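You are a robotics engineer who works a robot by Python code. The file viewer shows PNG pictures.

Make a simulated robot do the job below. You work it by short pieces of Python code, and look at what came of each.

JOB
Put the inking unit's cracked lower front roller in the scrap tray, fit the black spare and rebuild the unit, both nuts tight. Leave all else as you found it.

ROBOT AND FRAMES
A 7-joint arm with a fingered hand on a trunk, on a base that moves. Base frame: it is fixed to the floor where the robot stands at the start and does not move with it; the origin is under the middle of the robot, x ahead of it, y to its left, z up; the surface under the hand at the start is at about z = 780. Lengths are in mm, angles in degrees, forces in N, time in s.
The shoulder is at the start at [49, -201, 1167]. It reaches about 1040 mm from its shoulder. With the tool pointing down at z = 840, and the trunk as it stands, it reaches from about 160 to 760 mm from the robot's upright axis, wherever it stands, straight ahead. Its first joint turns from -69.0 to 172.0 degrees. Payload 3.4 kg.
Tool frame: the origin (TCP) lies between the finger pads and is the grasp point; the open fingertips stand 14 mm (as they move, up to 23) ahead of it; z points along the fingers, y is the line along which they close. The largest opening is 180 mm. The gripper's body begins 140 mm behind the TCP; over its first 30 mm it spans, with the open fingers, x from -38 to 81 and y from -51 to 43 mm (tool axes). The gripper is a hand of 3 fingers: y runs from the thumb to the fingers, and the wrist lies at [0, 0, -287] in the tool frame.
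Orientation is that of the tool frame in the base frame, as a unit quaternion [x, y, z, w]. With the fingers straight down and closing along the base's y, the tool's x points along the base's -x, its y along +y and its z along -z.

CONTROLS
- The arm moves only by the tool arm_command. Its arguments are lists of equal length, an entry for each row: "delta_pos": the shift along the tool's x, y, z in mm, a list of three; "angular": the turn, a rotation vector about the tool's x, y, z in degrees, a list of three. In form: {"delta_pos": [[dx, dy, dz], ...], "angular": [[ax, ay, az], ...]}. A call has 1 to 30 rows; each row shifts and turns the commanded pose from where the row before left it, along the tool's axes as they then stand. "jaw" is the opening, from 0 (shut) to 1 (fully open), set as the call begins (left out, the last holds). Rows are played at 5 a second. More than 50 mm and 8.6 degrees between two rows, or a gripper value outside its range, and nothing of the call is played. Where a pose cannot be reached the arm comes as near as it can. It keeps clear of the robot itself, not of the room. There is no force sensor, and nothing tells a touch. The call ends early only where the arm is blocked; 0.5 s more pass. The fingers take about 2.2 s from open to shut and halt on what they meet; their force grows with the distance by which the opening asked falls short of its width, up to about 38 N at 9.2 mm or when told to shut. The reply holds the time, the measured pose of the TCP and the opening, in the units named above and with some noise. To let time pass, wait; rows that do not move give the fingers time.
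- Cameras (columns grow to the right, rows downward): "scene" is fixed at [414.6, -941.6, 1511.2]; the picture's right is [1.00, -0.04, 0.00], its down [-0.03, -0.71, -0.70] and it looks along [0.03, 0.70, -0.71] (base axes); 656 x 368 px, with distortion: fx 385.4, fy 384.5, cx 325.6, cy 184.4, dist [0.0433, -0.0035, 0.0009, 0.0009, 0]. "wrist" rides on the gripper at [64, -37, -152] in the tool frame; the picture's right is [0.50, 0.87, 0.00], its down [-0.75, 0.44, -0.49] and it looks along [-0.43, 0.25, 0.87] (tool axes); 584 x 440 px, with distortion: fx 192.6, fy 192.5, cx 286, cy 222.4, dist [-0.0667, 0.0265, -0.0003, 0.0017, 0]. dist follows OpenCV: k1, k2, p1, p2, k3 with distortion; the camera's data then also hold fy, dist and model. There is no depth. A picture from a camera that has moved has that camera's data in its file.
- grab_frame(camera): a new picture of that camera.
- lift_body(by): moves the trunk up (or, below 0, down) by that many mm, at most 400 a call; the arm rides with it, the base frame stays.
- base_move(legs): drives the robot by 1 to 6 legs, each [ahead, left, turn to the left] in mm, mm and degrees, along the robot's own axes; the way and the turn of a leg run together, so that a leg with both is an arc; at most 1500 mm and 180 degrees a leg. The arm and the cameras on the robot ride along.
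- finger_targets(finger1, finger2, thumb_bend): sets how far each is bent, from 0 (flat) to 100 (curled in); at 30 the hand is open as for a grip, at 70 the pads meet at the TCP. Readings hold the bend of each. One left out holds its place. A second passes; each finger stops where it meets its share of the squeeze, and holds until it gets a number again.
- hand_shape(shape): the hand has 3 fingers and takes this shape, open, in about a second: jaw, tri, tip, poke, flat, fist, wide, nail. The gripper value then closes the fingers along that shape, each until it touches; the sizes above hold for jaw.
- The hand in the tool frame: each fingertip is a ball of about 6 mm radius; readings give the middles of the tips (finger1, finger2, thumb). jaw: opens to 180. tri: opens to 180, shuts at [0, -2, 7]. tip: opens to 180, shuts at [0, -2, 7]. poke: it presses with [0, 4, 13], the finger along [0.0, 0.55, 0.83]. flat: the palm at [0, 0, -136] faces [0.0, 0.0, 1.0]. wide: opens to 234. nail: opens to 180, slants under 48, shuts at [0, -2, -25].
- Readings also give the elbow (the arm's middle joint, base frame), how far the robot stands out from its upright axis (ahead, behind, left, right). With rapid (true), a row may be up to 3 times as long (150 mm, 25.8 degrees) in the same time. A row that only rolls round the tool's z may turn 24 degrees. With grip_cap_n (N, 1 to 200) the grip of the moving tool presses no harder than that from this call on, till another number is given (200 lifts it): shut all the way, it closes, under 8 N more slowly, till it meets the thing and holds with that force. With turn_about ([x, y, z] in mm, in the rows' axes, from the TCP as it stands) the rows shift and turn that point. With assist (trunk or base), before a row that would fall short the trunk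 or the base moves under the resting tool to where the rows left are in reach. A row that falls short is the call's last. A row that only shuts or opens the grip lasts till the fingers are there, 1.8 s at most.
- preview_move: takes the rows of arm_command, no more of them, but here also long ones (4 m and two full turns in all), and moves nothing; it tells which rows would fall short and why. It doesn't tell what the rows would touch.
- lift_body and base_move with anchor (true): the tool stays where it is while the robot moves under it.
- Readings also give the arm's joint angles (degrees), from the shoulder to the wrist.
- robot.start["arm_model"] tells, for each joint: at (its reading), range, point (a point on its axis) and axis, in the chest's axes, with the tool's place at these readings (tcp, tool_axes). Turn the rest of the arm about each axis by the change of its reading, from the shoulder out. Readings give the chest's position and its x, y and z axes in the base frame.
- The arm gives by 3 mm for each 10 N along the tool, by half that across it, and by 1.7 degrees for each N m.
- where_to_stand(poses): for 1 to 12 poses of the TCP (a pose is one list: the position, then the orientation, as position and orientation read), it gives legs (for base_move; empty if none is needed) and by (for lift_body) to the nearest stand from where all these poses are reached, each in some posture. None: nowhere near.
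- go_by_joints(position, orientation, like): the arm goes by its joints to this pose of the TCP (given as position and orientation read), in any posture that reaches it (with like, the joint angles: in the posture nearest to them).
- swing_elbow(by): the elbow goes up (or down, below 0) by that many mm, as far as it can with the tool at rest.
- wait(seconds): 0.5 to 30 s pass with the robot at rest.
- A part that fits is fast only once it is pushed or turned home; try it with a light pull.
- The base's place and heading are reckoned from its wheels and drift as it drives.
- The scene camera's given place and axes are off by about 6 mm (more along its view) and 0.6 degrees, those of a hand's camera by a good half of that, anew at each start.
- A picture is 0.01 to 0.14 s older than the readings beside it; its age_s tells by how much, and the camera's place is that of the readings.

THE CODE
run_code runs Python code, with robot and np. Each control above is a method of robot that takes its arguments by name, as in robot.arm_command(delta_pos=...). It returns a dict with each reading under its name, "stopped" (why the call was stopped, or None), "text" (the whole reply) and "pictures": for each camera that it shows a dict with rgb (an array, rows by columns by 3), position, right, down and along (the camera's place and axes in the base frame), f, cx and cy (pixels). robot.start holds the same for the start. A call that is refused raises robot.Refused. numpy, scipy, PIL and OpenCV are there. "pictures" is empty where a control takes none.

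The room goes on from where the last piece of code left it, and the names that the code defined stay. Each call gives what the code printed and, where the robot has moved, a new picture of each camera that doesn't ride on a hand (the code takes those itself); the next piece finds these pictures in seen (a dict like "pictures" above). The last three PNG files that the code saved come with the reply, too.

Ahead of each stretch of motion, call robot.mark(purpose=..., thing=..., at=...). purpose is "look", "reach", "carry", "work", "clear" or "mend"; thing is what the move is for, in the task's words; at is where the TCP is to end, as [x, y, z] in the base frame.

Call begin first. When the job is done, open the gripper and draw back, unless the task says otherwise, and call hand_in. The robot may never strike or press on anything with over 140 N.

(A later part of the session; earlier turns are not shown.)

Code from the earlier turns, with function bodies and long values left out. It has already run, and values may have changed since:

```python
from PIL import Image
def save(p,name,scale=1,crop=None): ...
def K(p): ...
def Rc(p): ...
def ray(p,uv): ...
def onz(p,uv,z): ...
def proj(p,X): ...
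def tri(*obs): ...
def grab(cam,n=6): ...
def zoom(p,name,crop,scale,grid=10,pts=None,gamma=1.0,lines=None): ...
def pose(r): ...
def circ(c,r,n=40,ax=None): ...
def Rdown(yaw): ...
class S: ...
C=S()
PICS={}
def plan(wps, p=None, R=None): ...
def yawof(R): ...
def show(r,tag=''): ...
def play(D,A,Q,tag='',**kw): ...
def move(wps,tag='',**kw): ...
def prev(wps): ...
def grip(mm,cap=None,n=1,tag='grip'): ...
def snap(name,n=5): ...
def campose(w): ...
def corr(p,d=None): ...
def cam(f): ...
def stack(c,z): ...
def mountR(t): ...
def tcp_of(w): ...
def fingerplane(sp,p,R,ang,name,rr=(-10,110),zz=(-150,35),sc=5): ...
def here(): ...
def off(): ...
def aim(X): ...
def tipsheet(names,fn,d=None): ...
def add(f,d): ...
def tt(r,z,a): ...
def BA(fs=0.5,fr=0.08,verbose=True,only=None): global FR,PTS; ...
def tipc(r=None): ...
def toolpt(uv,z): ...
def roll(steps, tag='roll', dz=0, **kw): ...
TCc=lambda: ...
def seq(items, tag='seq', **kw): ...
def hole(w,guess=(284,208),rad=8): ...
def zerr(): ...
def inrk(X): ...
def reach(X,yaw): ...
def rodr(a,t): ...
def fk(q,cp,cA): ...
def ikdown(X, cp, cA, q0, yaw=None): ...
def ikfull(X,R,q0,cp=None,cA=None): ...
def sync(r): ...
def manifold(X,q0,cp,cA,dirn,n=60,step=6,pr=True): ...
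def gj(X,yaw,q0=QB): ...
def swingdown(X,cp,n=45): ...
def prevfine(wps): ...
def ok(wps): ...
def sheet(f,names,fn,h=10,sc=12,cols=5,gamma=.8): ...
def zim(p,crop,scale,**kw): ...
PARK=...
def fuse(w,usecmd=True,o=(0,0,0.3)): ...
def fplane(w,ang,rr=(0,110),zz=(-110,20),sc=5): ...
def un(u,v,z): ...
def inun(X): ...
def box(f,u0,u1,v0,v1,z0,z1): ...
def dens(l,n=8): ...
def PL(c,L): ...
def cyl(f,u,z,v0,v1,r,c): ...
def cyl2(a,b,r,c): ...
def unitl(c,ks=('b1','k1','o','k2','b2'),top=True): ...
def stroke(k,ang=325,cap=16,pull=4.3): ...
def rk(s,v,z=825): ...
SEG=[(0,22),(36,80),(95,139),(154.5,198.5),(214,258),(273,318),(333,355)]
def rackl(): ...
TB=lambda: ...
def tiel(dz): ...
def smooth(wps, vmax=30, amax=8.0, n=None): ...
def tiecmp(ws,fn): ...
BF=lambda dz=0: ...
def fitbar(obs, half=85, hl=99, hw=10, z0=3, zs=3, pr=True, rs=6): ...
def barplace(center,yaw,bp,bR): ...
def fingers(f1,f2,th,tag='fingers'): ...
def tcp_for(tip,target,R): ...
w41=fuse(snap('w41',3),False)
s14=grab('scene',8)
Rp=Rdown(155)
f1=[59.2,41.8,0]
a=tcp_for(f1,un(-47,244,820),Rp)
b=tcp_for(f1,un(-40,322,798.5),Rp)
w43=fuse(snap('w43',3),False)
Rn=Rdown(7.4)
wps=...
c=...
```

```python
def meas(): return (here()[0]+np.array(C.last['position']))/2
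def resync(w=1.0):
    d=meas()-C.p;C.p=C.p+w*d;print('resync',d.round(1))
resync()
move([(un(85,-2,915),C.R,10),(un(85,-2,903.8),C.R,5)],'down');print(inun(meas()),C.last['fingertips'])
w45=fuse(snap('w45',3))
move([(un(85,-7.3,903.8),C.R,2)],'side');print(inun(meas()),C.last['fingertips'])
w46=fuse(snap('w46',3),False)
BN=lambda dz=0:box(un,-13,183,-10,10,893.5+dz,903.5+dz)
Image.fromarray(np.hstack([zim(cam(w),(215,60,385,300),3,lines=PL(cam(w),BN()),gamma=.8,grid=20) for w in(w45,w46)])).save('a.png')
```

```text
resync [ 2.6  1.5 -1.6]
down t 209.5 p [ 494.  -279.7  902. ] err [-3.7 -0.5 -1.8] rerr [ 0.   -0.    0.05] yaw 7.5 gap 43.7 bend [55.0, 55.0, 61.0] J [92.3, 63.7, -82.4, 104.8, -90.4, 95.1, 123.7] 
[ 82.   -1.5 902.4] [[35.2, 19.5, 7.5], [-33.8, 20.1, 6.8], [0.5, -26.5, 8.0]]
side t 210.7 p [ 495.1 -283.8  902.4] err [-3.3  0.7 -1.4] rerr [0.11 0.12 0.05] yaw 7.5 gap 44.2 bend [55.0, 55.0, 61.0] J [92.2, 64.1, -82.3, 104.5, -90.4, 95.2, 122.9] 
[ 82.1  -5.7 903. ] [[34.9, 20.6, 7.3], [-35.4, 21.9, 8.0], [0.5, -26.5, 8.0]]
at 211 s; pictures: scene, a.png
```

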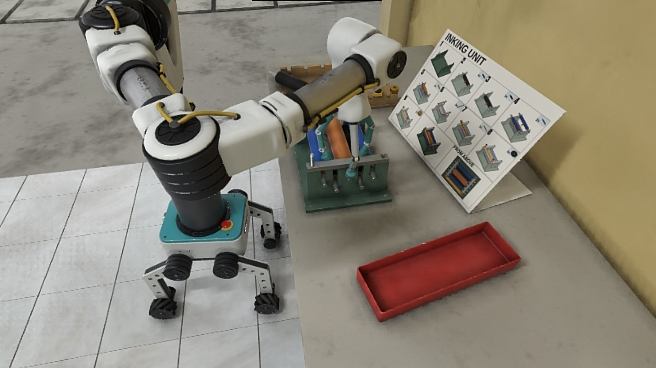

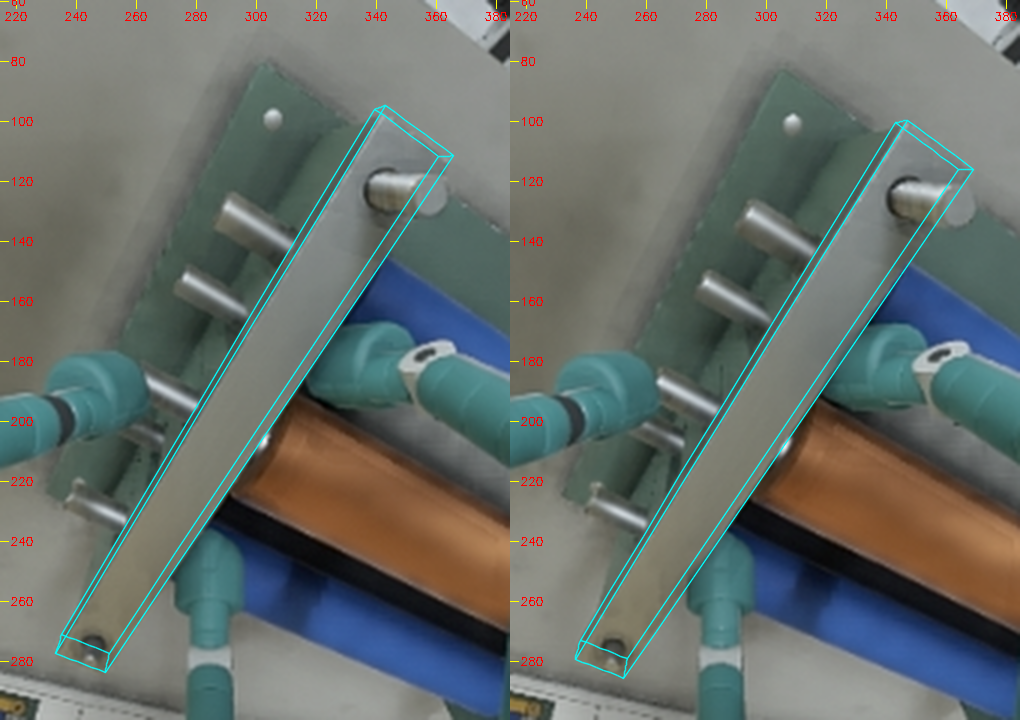

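```python
import inspect
w47=snap('w47'); s15=grab('scene',8)
zoom(w47,'a.png',(0,0,584,440),2,grid=40)
zoom(s15,'b.png',(230,20,560,260),4,grid=20)
print(C.last['text'])
```

```text
t: 210.7
position: [495.1, -283.8, 902.4]
orientation: [-0.065, 0.998, 0.001, -0.001]
finger_gap: 44.2
shape: fingers
bend: [55.0, 55.0, 61.0]
fingertips: [[34.9, 20.6, 7.3], [-35.4, 21.9, 8.0], [0.5, -26.5, 8.0]]
joint angles: [92.2, 64.1, -82.3, 104.5, -90.4, 95.2, 122.9]
elbow: [243.8, -532.1, 1163.8]
joints allow a turn about the tool's z of: [50.0, -290.0]
trunk travel left (down, up): [-275.0, 267.0]
robot x, y, heading: [0.5, 0.7, -0.2]
stands out: [588.0, 256.0, 239.0, 614.0]
chest position: [31.3, -6.7, 1170.2]
chest axes: [[0.9953, 0.0005, -0.0968], [-0.0001, 1.0, 0.0049], [0.0968, -0.0049, 0.9953]]
at 211 s; pictures: a.png, b.png
```

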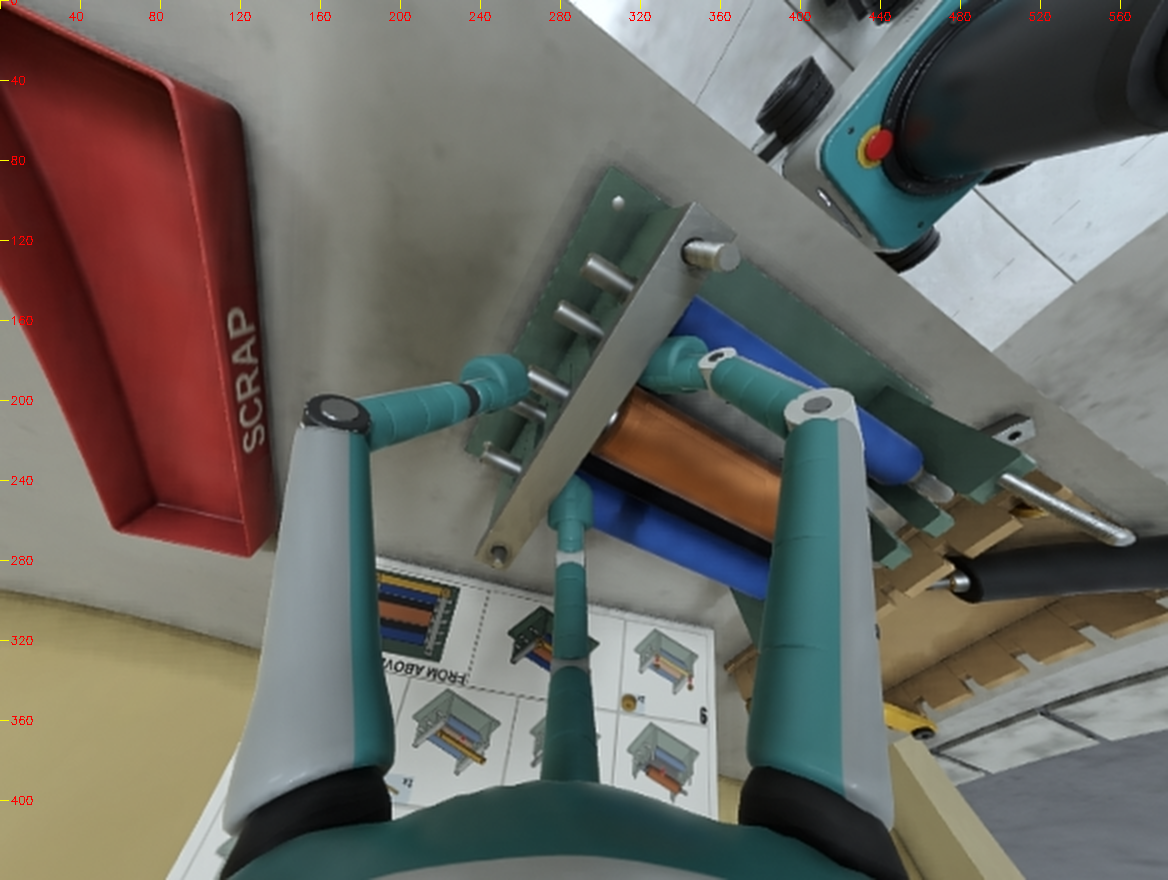

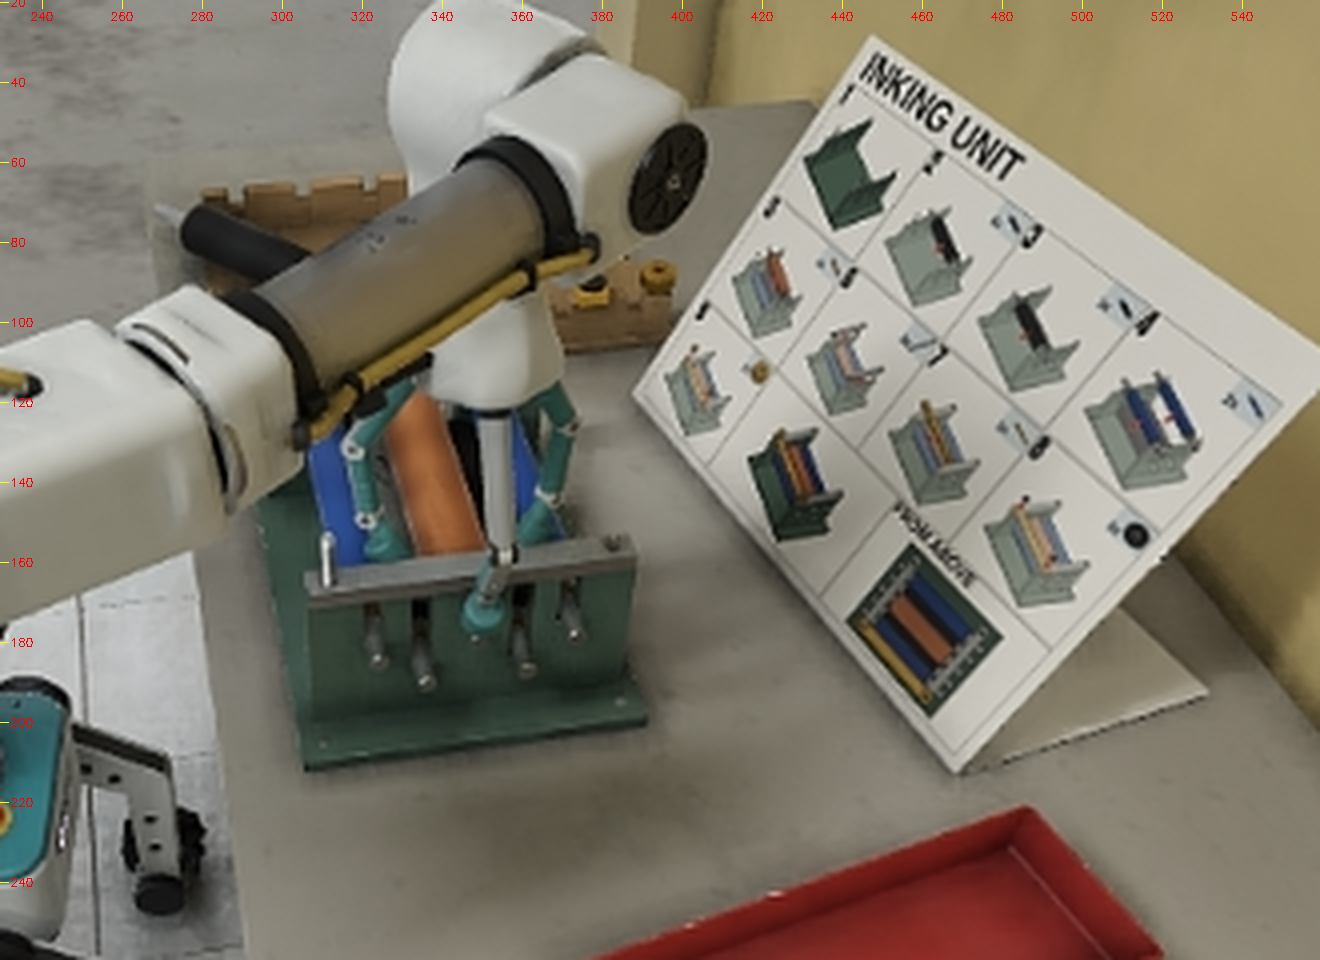

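```python
robot.mark(purpose='reach',thing='near grey bar',at=list(map(float,C.p)))
r=fingers(55,55,75)
print(inun(meas()).round(1), off().round(1))
w48=snap('w48')
zoom(w48,'a.png',(200,80,400,300),5,grid=20)
```

```text
fingers t 212.2 p [ 495.9 -286.1  904.2] err [-2.5 -1.6  0.4] rerr [ 0.   -0.   -0.06] yaw 7.3 gap 30.8 bend [55.0, 55.0, 68.0] J [92.3, 64.1, -82.3, 104.4, -90.4, 95.1, 122.8] 
   tips [[36.3, 21.3, 5.3], [-35.4, 21.9, 8.0], [0.2, -7.8, 5.9]]
[ 82.6  -7.1 903.8] [-2.3  1.3 -0.4]
at 212 s; pictures: scene, a.png
```

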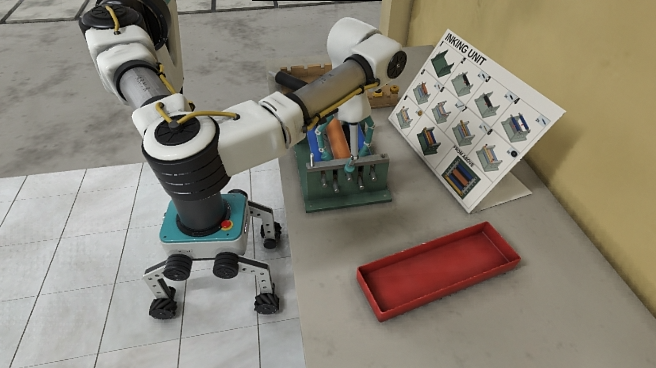

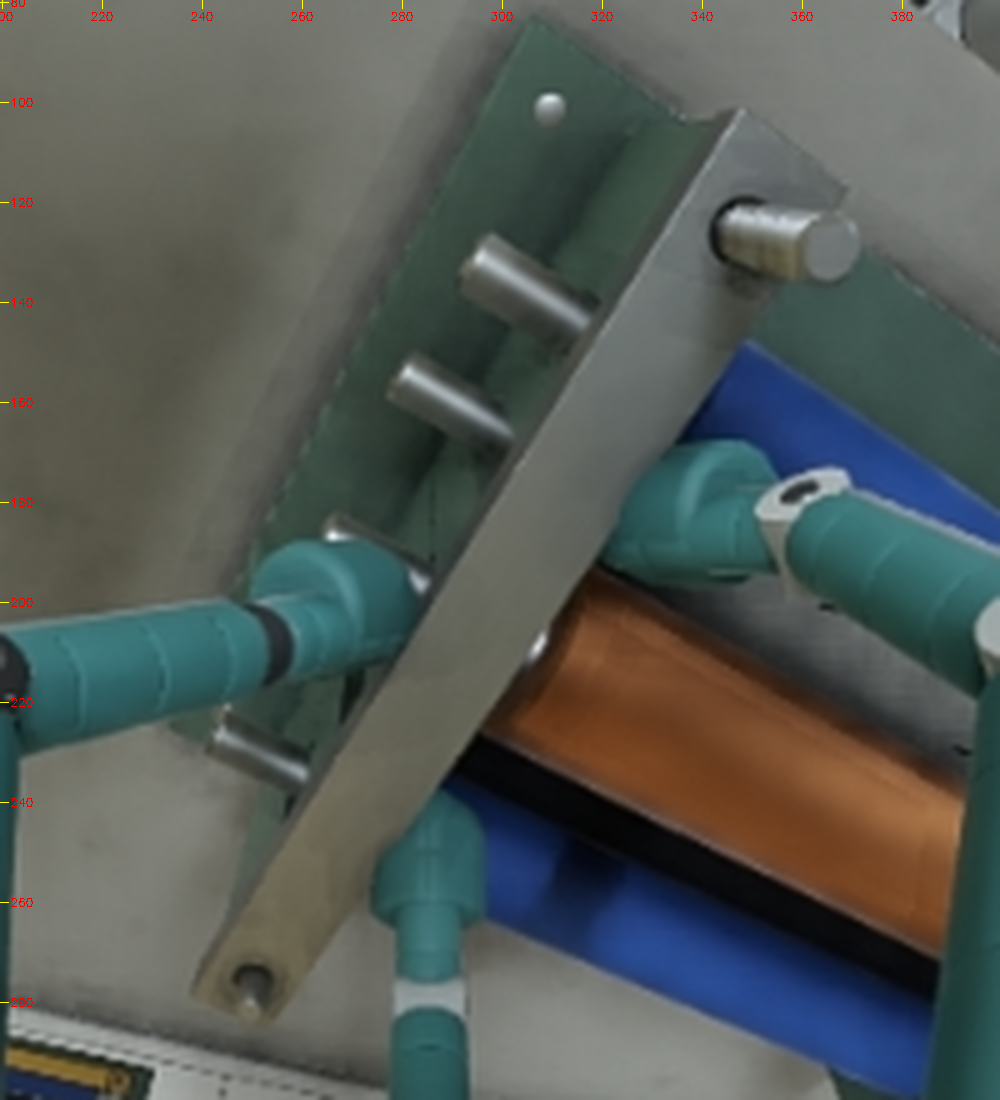

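```python
robot.mark(purpose='carry',thing='near grey bar',at=list(map(float,rk(144,0,836))))
p=C.p.copy()
move([(p+[0,0,12],C.R,2.5)],'lift1')
print(C.last['fingertips'], inun(meas()).round(1), off().round(1))
w49=snap('w49'); s16=grab('scene',6)
Image.fromarray(np.hstack([zim(w48,(220,80,400,300),4,grid=20),zim(w49,(220,80,400,300),4,grid=20)])).save('a.png')
zoom(s16,'b.png',(290,120,410,220),8,grid=20)
```

```text
lift1 t 213.7 p [ 495.3 -285.4  914.7] err [-3.1 -0.9 -1.1] rerr [0.11 0.12 0.17] yaw 7.6 gap 30.9 bend [55.0, 55.0, 68.0] J [93.1, 63.9, -81.6, 104.3, -89.6, 96.5, 122.9] 
[[36.0, 19.7, 8.0], [-35.4, 20.3, 7.1], [-0.2, -9.2, 7.1]] [ 82.1  -6.6 915.4] [-2.7  1.6  0.4]
at 214 s; pictures: scene, a.png, b.png
```

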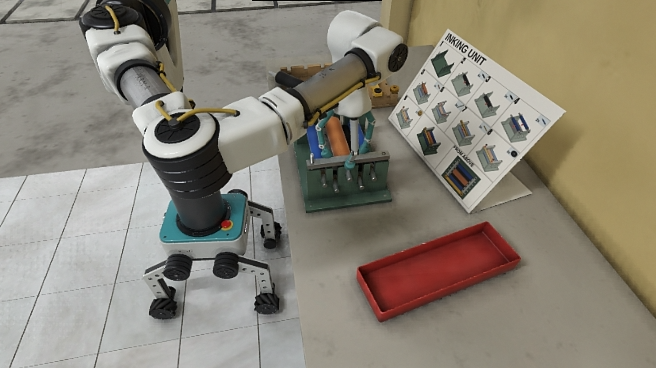

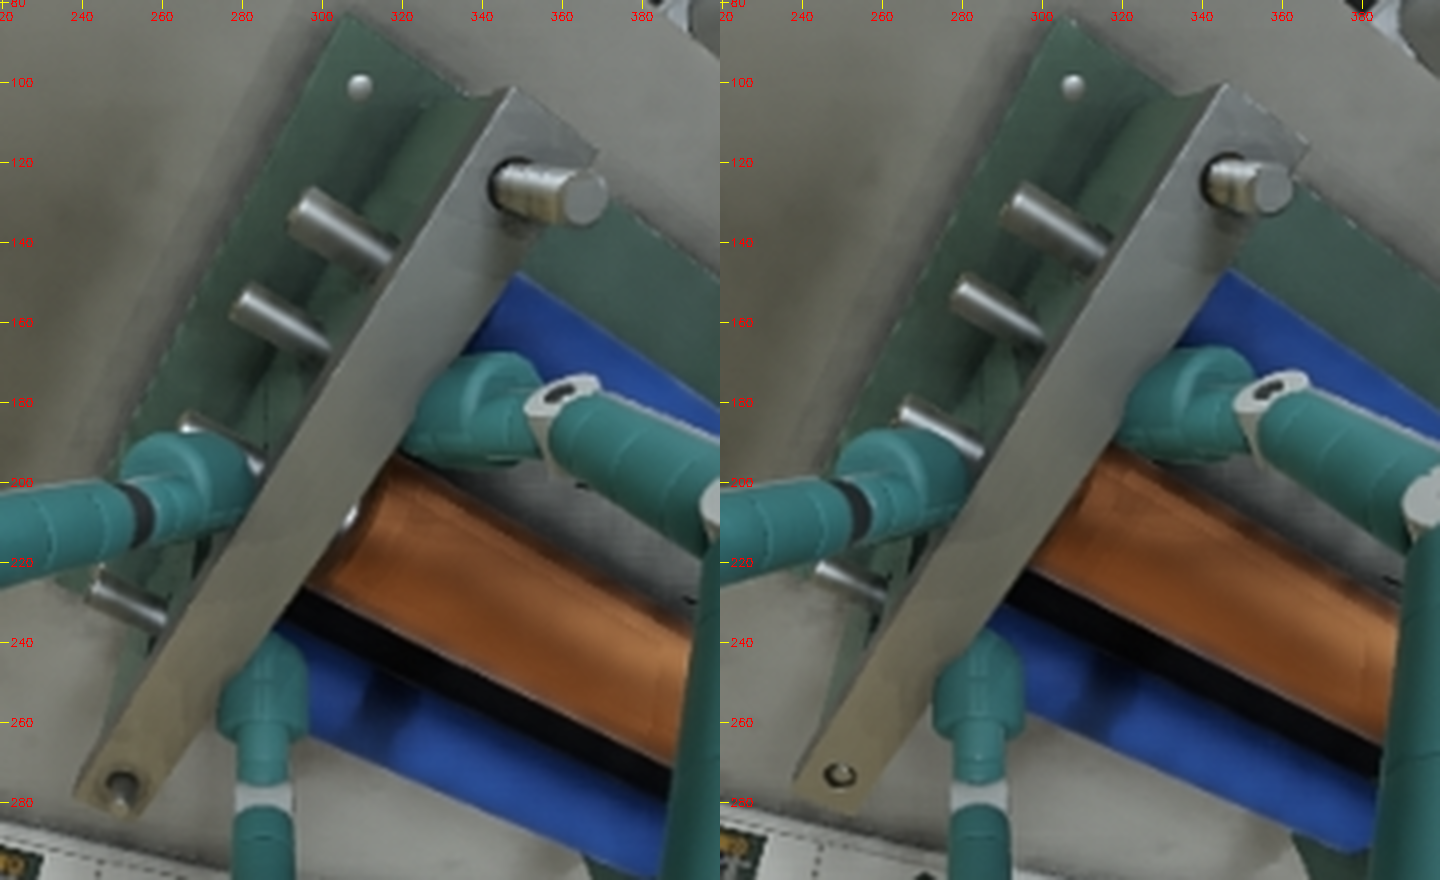

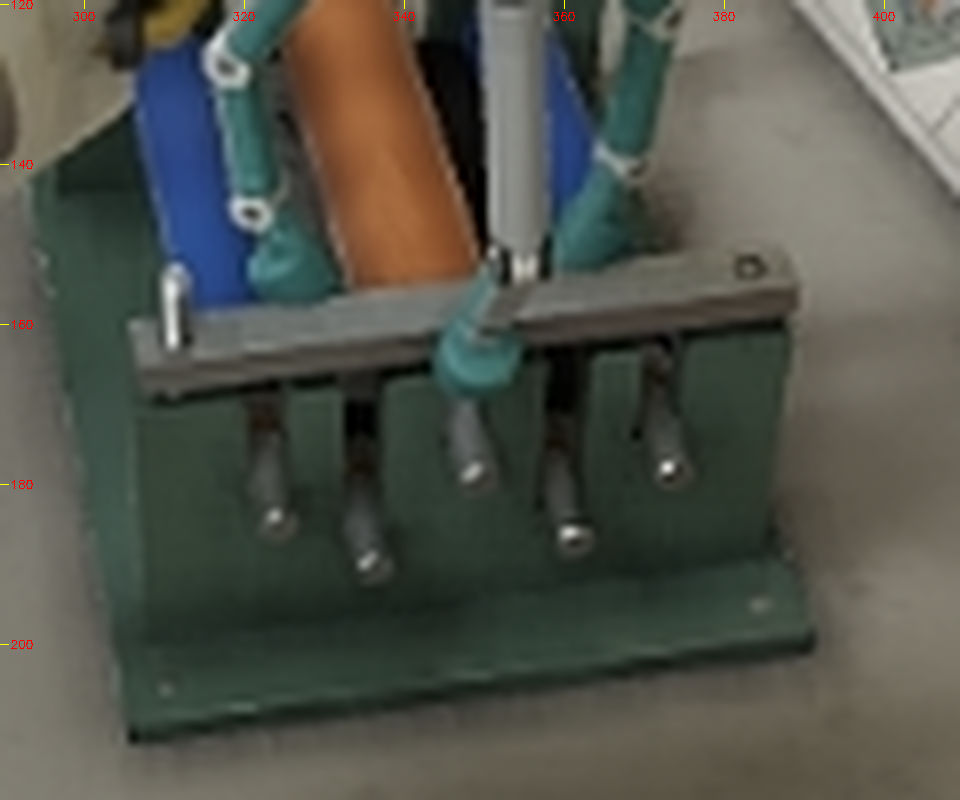

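```python
p=C.p.copy()
move([(np.r_[p[:2],958],C.R,5)],'lift2')
w50=snap('w50')
Image.fromarray(np.hstack([zim(w49,(220,80,400,300),4,grid=20),zim(w50,(220,80,400,300),4,grid=20)])).save('a.png')
print(C.last['fingertips'],SEG)
```

```text
lift2 t 215.9 p [ 495.7 -284.7  957. ] err [-2.7 -0.2 -1. ] rerr [-0.12  0.11 -0.06] yaw 7.3 gap 31.7 bend [55.0, 55.0, 68.0] J [96.3, 63.2, -79.3, 103.3, -87.2, 101.2, 123.0] 
[[36.0, 19.7, 8.0], [-35.3, 19.5, 6.9], [0.1, -10.2, 6.8]] [(0, 22), (36, 80), (95, 139), (154.5, 198.5), (214, 258), (273, 318), (333, 355)]
at 216 s; pictures: scene, a.png
```

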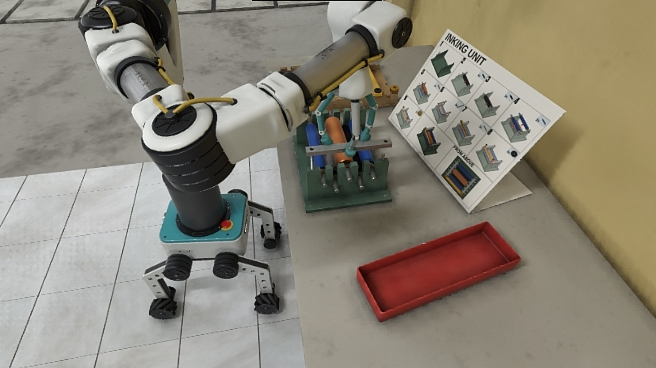

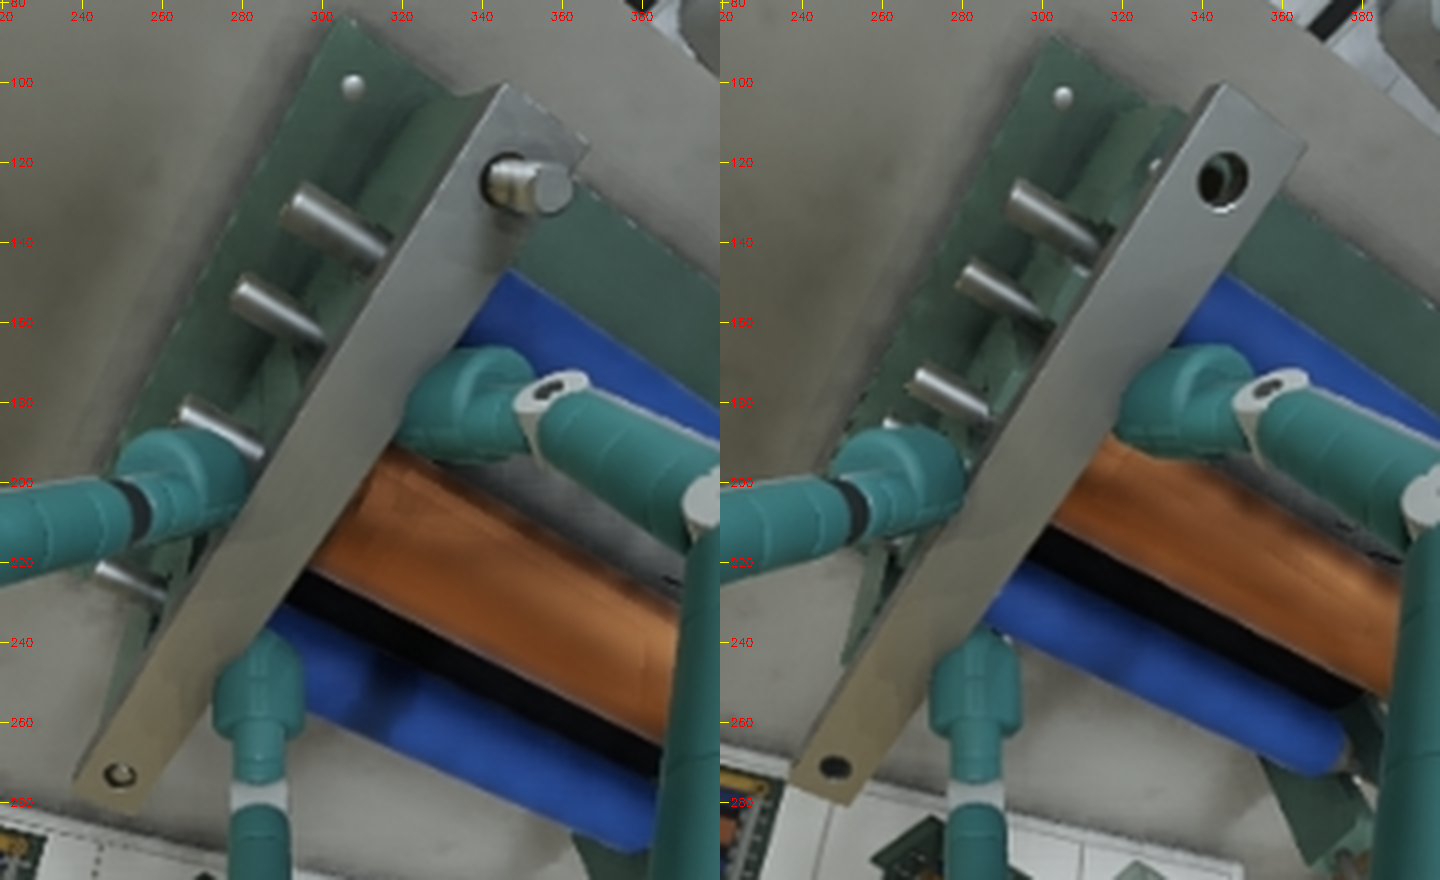

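```python
bp,bR=fitbar(dict(hp=(345.2,124.5),hm=(248.4,271),pm=(345.6,100.2),pp=(366,115.8),mm=(237.5,273.8),mp=(252,280.7)),hl=98,z0=0)
tp,Rt=barplace(rk(146,0,835),7.73,bp,bR)
print(tp,yawof(Rt))
cmd=tp+[2.5,0,0]
wps=smooth([(un(100,160,960),Rt),(un(116,300,950),Rt),(np.r_[cmd[:2],862],Rt)],n=22)
print(max(np.linalg.norm(np.diff([w[0] for w in wps],axis=0),axis=1)))
if ok(wps):
    move(wps,'carry')
    w51=fuse(snap('w51'),False)
    c=cam(w51)
    zoom(c,'a.png',(180,60,440,340),4,grid=20,lines=PL(c,rackl()))
```

```text
pos [-2.6  5.   5.4] rot [-1.03 -0.06  0.59] sd [0.38 0.33 1.1  2.78 0.93 0.26] res [[-0.1, 0.2], [0.4, -0.3], [-0.3, -0.5], [0.7, 0.0], [-1.4, 0.7], [-0.1, 0.4]] holes [[82.4, 5.9, 5.5], [-87.5, 4.2, 5.3]]
[484.2265525   98.74159789 835.        ] 8.318671423891896
32.16437995146018
22 every row is in reach

carry t 220.7 p [483.8  98.2 862.6] err [-2.9 -0.5  0.6] rerr [ 0.13 -0.22  0.06] yaw 8.4 gap 31.6 bend [55.0, 55.0, 68.0] J [92.3, 12.7, -88.2, 89.5, -93.4, 91.0, 158.4]
at 221 s; pictures: scene, a.png
```

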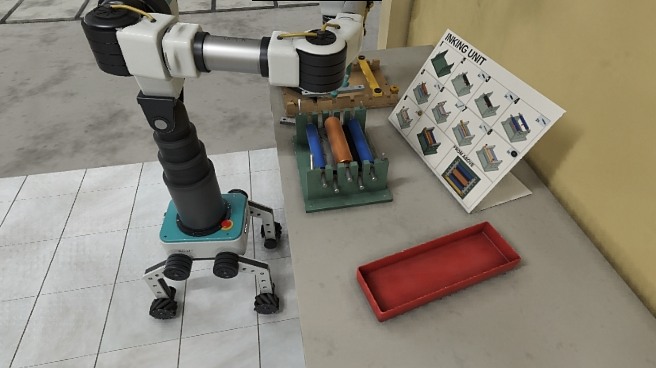

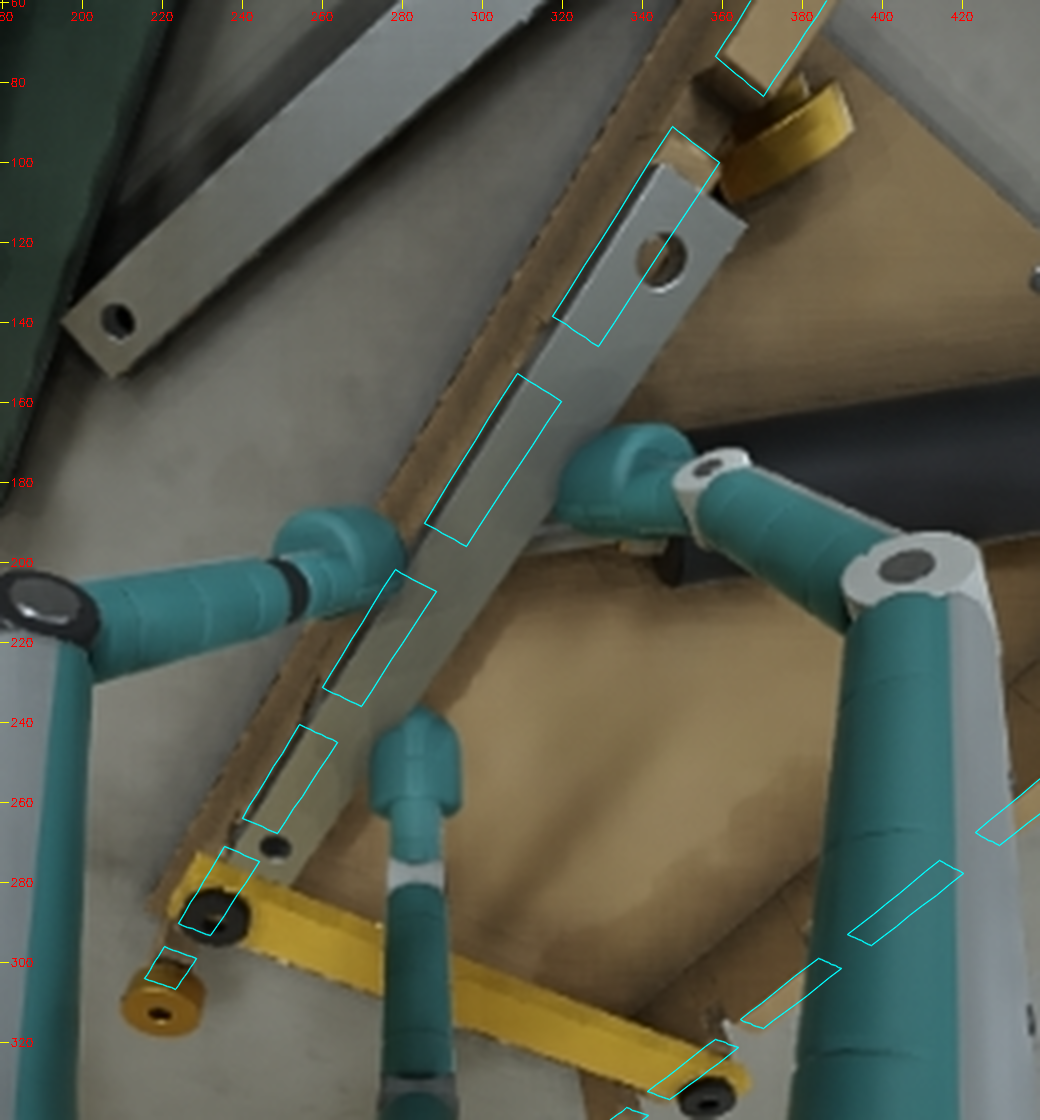

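```python
p=C.p.copy()
move([(np.r_[p[:2],846],C.R,6),(np.r_[p[:2],839],C.R,2.5)],'down')
print(C.last['fingertips'],zerr())
w52=snap('w52')
move([(np.r_[p[:2],835],C.R,2)],'down')
print(C.last['fingertips'],zerr())
w53=snap('w53')
Image.fromarray(np.hstack([zim(w,(225,85,385,295),3,grid=20) for w in (w51,w52,w53)])).save('a.png')
```

```text
down t 222.2 p [483.8  99.  841.1] err [-2.9  0.3  2.1] rerr [ 0.24 -0.1   0.06] yaw 8.4 gap 31.6 bend [55.0, 55.0, 68.0] J [90.7, 12.6, -89.3, 89.2, -95.0, 89.5, 158.2] 
[[36.0, 19.7, 8.0], [-35.3, 19.5, 6.9], [0.1, -10.2, 6.8]] 1.8895557428628535
down t 222.9 p [484.9  98.5 838.8] err [-1.8 -0.2  3.8] rerr [ 0.25 -0.21  0.06] yaw 8.4 gap 31.4 bend [55.0, 55.0, 68.0] J [90.5, 12.6, -89.4, 89.0, -95.1, 89.3, 158.1] 
[[35.6, 19.3, 8.0], [-33.6, 18.8, 6.9], [0.1, -10.2, 6.8]] 4.2359052538988635
at 223 s; pictures: scene, a.png
```

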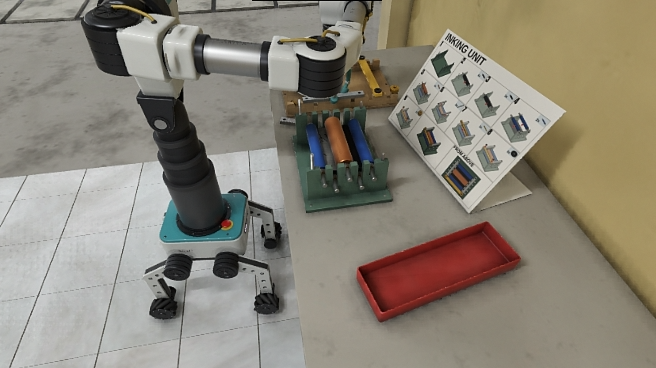

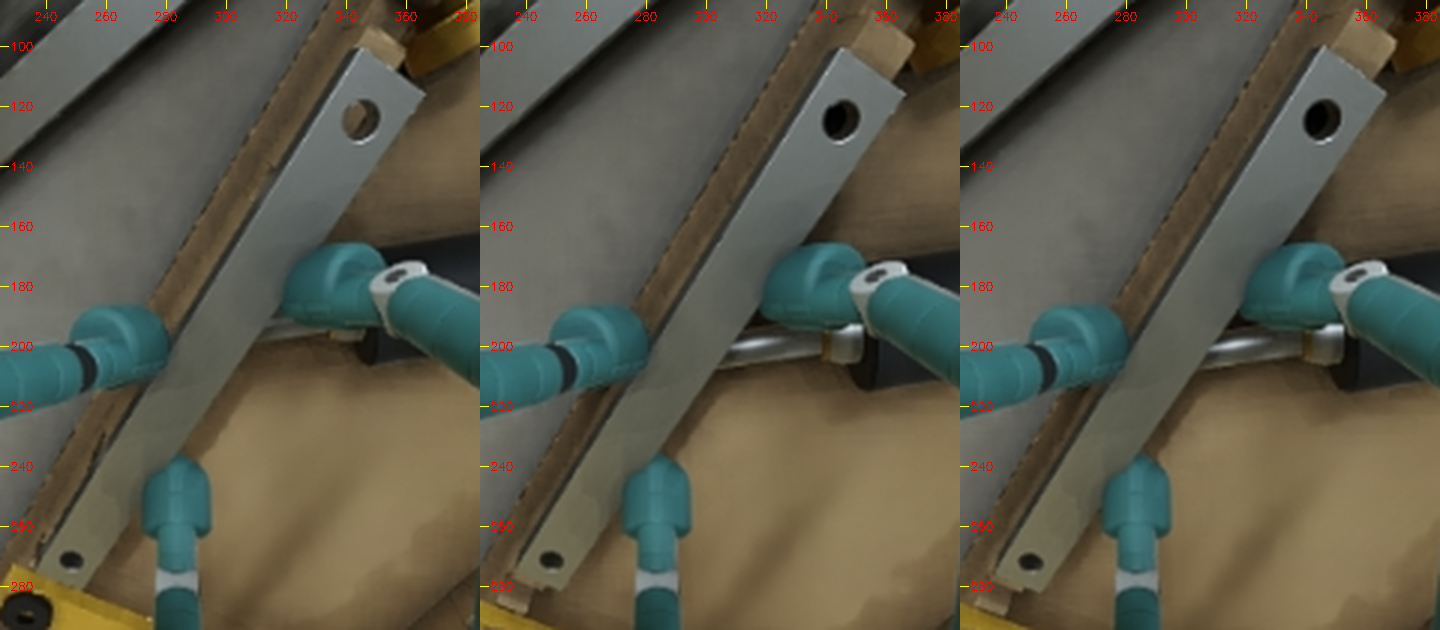

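```python
c=cam(fuse(w48,False))
for z in (903.5,901,898.5):
    a=onz(c,(347.3,125),z);b=onz(c,(250,276.3),z);print(z,inun(a).round(1),inun(b).round(1),np.linalg.norm(a-b).round(1))
print('cam z',c['position'],w48['read']['position'])
print({k:inun(v).round(1).tolist() for k,v in PTS.items()})
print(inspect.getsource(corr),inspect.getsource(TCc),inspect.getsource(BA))
print([ (k,np.round(v['cmd'][0],0).tolist(),round(yawof(v['cmd'][1]))) for k,v in PICS.items() if 'cmd' in v])
```

```text
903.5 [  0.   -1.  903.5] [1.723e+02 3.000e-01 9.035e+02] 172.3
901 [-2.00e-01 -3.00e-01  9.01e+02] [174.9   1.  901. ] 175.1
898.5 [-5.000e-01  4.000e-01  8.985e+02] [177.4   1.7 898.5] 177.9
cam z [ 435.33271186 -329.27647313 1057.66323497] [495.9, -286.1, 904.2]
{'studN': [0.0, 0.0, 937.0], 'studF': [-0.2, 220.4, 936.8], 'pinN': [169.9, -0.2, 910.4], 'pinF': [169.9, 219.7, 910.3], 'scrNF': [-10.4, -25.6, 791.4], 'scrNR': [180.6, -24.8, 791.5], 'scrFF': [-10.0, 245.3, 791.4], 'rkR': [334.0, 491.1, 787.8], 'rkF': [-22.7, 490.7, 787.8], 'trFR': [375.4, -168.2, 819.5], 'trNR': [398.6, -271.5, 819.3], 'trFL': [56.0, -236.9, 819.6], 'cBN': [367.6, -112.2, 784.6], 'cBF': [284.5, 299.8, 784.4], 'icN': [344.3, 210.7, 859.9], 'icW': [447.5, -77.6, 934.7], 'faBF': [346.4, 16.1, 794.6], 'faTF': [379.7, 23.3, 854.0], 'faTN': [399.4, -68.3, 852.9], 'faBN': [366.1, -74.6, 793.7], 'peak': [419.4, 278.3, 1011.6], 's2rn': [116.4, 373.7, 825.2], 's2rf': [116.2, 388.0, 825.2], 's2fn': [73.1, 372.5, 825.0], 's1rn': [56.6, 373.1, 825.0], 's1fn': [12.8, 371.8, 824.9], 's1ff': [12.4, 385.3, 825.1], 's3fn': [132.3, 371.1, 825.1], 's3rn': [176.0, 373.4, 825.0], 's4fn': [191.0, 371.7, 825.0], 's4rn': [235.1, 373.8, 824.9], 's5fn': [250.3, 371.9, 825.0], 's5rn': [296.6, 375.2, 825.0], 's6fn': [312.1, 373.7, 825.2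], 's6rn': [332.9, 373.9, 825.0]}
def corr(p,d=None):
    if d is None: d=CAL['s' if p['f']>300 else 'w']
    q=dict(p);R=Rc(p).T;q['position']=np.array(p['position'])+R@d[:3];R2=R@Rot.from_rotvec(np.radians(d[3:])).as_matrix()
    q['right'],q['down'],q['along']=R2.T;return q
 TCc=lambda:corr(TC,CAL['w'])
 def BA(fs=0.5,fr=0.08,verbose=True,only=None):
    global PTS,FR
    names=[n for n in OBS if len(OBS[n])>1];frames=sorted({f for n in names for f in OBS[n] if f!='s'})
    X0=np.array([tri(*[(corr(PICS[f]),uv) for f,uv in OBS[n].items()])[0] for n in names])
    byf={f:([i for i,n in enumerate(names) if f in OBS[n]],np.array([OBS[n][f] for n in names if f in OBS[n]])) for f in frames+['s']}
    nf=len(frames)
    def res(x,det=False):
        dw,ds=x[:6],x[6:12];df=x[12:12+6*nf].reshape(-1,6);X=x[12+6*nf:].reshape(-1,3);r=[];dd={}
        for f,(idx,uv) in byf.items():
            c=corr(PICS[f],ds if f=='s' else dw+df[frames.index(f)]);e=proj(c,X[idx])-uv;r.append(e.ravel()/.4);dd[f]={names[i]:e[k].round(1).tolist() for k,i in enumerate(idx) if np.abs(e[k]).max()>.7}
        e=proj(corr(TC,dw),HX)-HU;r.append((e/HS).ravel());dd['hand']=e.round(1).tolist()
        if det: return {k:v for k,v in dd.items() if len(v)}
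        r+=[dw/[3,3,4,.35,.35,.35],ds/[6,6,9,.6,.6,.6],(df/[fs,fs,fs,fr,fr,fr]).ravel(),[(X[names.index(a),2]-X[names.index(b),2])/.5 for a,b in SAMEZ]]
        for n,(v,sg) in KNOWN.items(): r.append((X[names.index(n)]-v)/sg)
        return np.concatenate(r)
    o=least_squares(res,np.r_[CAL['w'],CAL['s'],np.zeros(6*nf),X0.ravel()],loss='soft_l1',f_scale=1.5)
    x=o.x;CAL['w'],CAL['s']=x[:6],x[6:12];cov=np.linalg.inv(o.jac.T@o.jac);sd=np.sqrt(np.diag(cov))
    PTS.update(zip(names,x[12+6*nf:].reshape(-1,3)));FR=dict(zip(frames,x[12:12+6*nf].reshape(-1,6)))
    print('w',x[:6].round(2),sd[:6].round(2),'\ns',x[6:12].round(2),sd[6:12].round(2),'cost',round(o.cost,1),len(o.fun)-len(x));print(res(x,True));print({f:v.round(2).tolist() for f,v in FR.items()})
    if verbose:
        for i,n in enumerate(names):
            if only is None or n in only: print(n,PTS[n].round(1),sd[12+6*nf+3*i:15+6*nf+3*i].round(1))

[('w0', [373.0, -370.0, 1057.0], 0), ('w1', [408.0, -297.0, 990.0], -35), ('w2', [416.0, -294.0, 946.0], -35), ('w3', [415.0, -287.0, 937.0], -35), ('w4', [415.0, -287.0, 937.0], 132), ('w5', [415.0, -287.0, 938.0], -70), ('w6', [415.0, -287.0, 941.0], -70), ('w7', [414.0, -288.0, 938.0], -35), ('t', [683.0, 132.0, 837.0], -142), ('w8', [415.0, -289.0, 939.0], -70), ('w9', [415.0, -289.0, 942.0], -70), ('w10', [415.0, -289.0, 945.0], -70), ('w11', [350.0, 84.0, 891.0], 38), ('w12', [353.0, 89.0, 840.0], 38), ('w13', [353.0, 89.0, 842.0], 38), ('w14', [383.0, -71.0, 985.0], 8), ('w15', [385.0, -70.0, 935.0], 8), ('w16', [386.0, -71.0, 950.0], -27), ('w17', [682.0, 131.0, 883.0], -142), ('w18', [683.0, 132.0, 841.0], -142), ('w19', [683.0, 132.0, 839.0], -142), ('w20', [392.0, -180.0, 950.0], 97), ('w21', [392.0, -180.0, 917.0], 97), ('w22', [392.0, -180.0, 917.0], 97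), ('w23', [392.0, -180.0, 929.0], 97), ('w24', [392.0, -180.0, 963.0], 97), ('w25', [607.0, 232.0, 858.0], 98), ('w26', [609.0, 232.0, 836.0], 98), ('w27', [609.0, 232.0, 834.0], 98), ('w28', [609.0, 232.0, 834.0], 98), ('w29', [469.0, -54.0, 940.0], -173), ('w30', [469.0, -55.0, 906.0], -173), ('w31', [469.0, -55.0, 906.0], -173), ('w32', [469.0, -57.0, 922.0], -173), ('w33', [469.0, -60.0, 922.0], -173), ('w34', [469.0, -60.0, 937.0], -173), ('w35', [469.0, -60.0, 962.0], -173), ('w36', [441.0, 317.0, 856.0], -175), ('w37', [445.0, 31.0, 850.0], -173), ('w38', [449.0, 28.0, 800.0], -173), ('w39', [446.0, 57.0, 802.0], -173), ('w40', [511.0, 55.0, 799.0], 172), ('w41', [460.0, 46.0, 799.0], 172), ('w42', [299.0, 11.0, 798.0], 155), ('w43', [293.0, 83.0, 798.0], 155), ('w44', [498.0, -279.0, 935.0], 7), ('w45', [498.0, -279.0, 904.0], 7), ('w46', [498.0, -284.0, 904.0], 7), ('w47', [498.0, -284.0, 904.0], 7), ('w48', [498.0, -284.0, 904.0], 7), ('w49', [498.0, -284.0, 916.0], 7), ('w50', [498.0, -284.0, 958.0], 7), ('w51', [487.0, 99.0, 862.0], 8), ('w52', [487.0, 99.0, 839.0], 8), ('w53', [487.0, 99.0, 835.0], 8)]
at 223 s; pictures: none, as the robot has not moved
```

```python
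p=C.p.copy()
move([(np.r_[p[:2],839.5],C.R,5)],'ease')
PARK['barN']=(C.p.copy(),yawof(C.R),meas())
robot.mark(purpose='clear',thing='near grey bar',at=list(map(float,p+[0,0,45])))
fingers(44.5,44.5,58.5)
w54=snap('w54')
R97=Rdown(97.4)
robot.mark(purpose='reach',thing='orange roller',at=list(map(float,un(84.5,110,878))))
wps=smooth([(np.r_[p[:2],880],C.R),(un(115,300,945),Rdown(35)),(un(100,180,945),Rdown(80)),(un(87,109.5,915),R97)],vmax=40)
if ok(wps):
    move(wps,'to orange')
    w55=fuse(snap('w55'),False);c=cam(w55)
    zoom(c,'a.png',(120,40,480,340),3,grid=20,lines=PL(c,unitl(c,top=False)))
    print(inun(meas()).round(1),C.last['fingertips'])
Image.fromarray(np.hstack([zim(w,(225,85,385,295),3,grid=20) for w in (w53,w54)])).save('b.png')
```

```text
ease t 223.4 p [485.   98.5 839.2] err [-1.7 -0.2 -0.3] rerr [ 0.24 -0.1   0.06] yaw 8.4 gap 31.5 bend [55.0, 55.0, 68.0] J [90.6, 12.5, -89.3, 89.0, -95.1, 89.3, 158.1] 
fingers t 224.5 p [483.5  99.7 840.1] err [-3.2  1.   0.6] rerr [ 0.24 -0.1   0.06] yaw 8.4 gap 71.8 bend [44.0, 44.0, 58.0] J [90.6, 12.5, -89.4, 89.1, -95.1, 89.3, 158.2] 
   tips [[57.2, 32.7, 8.0], [-55.7, 33.1, 6.8], [-0.2, -32.7, 7.6]]
16 every row is in reach

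to orange t 228.1 p [ 482.2 -166.8  917.4] err [-3.2  1.6  2.4] rerr [ 0.24  0.1  -0.11] yaw 97.3 gap 72.2 bend [44.0, 44.0, 58.0] J [93.6, 50.6, -81.7, 107.9, -89.1, 96.8, 49.9] 
[ 84.3 111.9 916.7] [[57.2, 32.7, 8.0], [-55.7, 33.1, 6.8], [-0.2, -32.7, 7.6]]
at 228 s; pictures: scene, a.png, b.png
```

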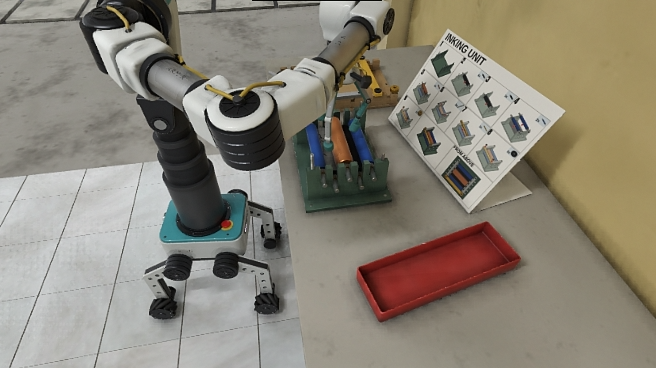

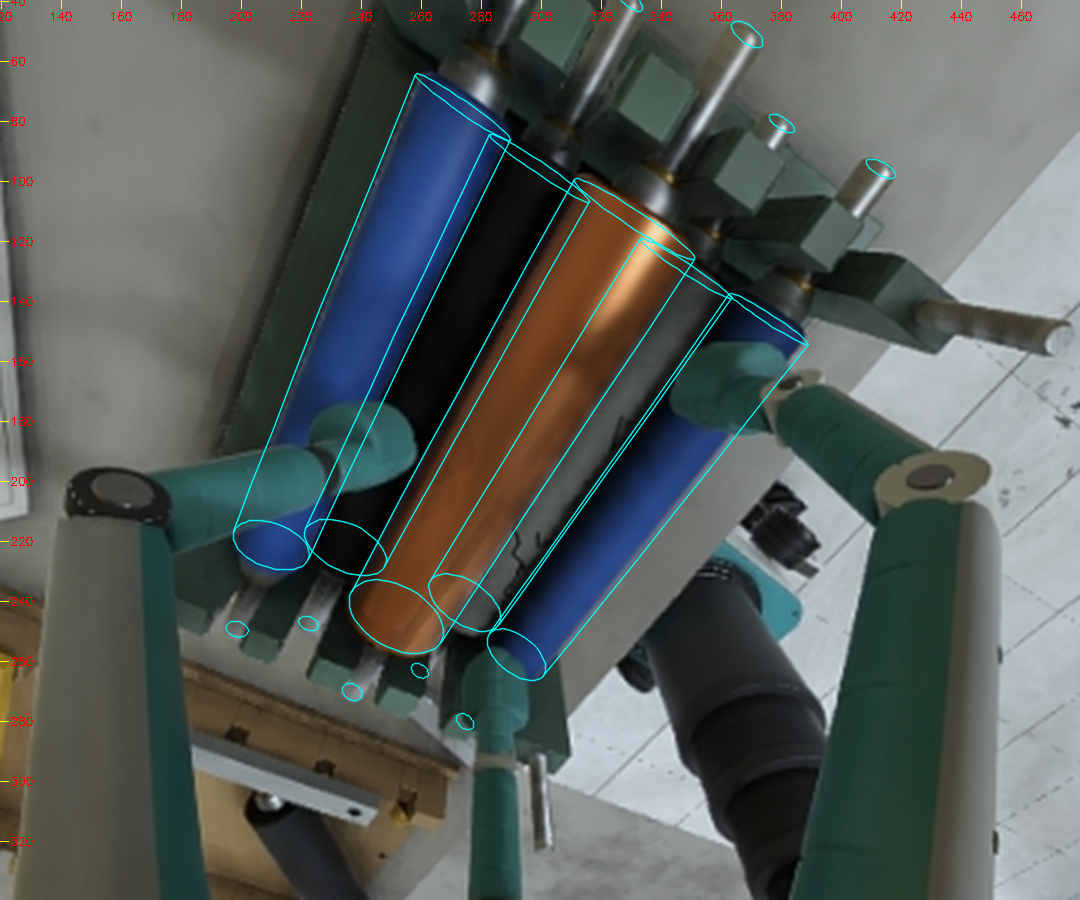

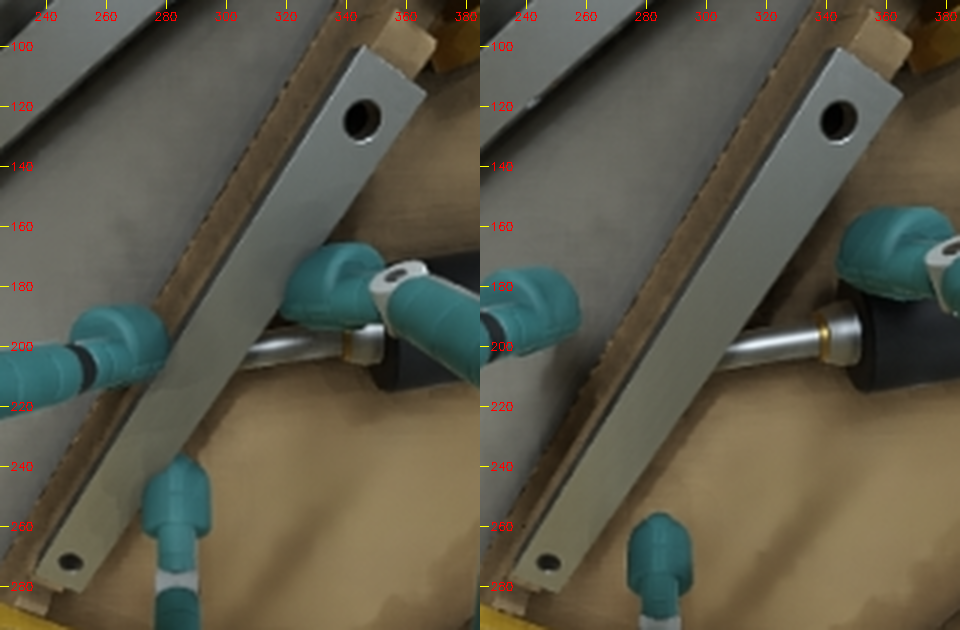

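```python
move([(un(87,108,885),R97,10),(un(87,108,876),R97,4)],'down',grip_cap_n=20)
print(inun(meas()).round(1),C.last['fingertips'],C.last['shape'])
w56=snap('w56')
fingers(49.5,49.5,70)
print(inun(meas()).round(1),off().round(1))
w57=snap('w57')
Image.fromarray(np.hstack([zim(w,(190,20,430,320),3,grid=20) for w in (w56,w57)])).save('a.png')
```

```text
down t 229.9 p [ 483.2 -169.3  877. ] err [-2.4  0.6  1. ] rerr [ 0.15  0.17 -0.02] yaw 97.4 gap 72.2 bend [44.0, 44.0, 58.0] J [90.0, 51.1, -83.2, 108.2, -92.6, 93.5, 49.5] 
[ 84.2 109.  876.8] [[57.2, 32.7, 8.0], [-55.7, 33.1, 6.8], [-0.2, -32.7, 7.6]] fingers
fingers t 231.1 p [ 483.6 -169.2  877.1] err [-2.   0.7  1.1] rerr [ 0.08  0.09 -0.02] yaw 97.4 gap 54.8 bend [49.0, 49.0, 66.0] J [90.0, 51.1, -83.1, 108.2, -92.7, 93.5, 49.5] 
   tips [[46.2, 26.9, 7.8], [-46.0, 26.8, 7.0], [0.5, -25.0, 12.1]]
[ 84.7 109.1 876.9] [-2.9  0.9  0.8]
at 231 s; pictures: scene, a.png
```

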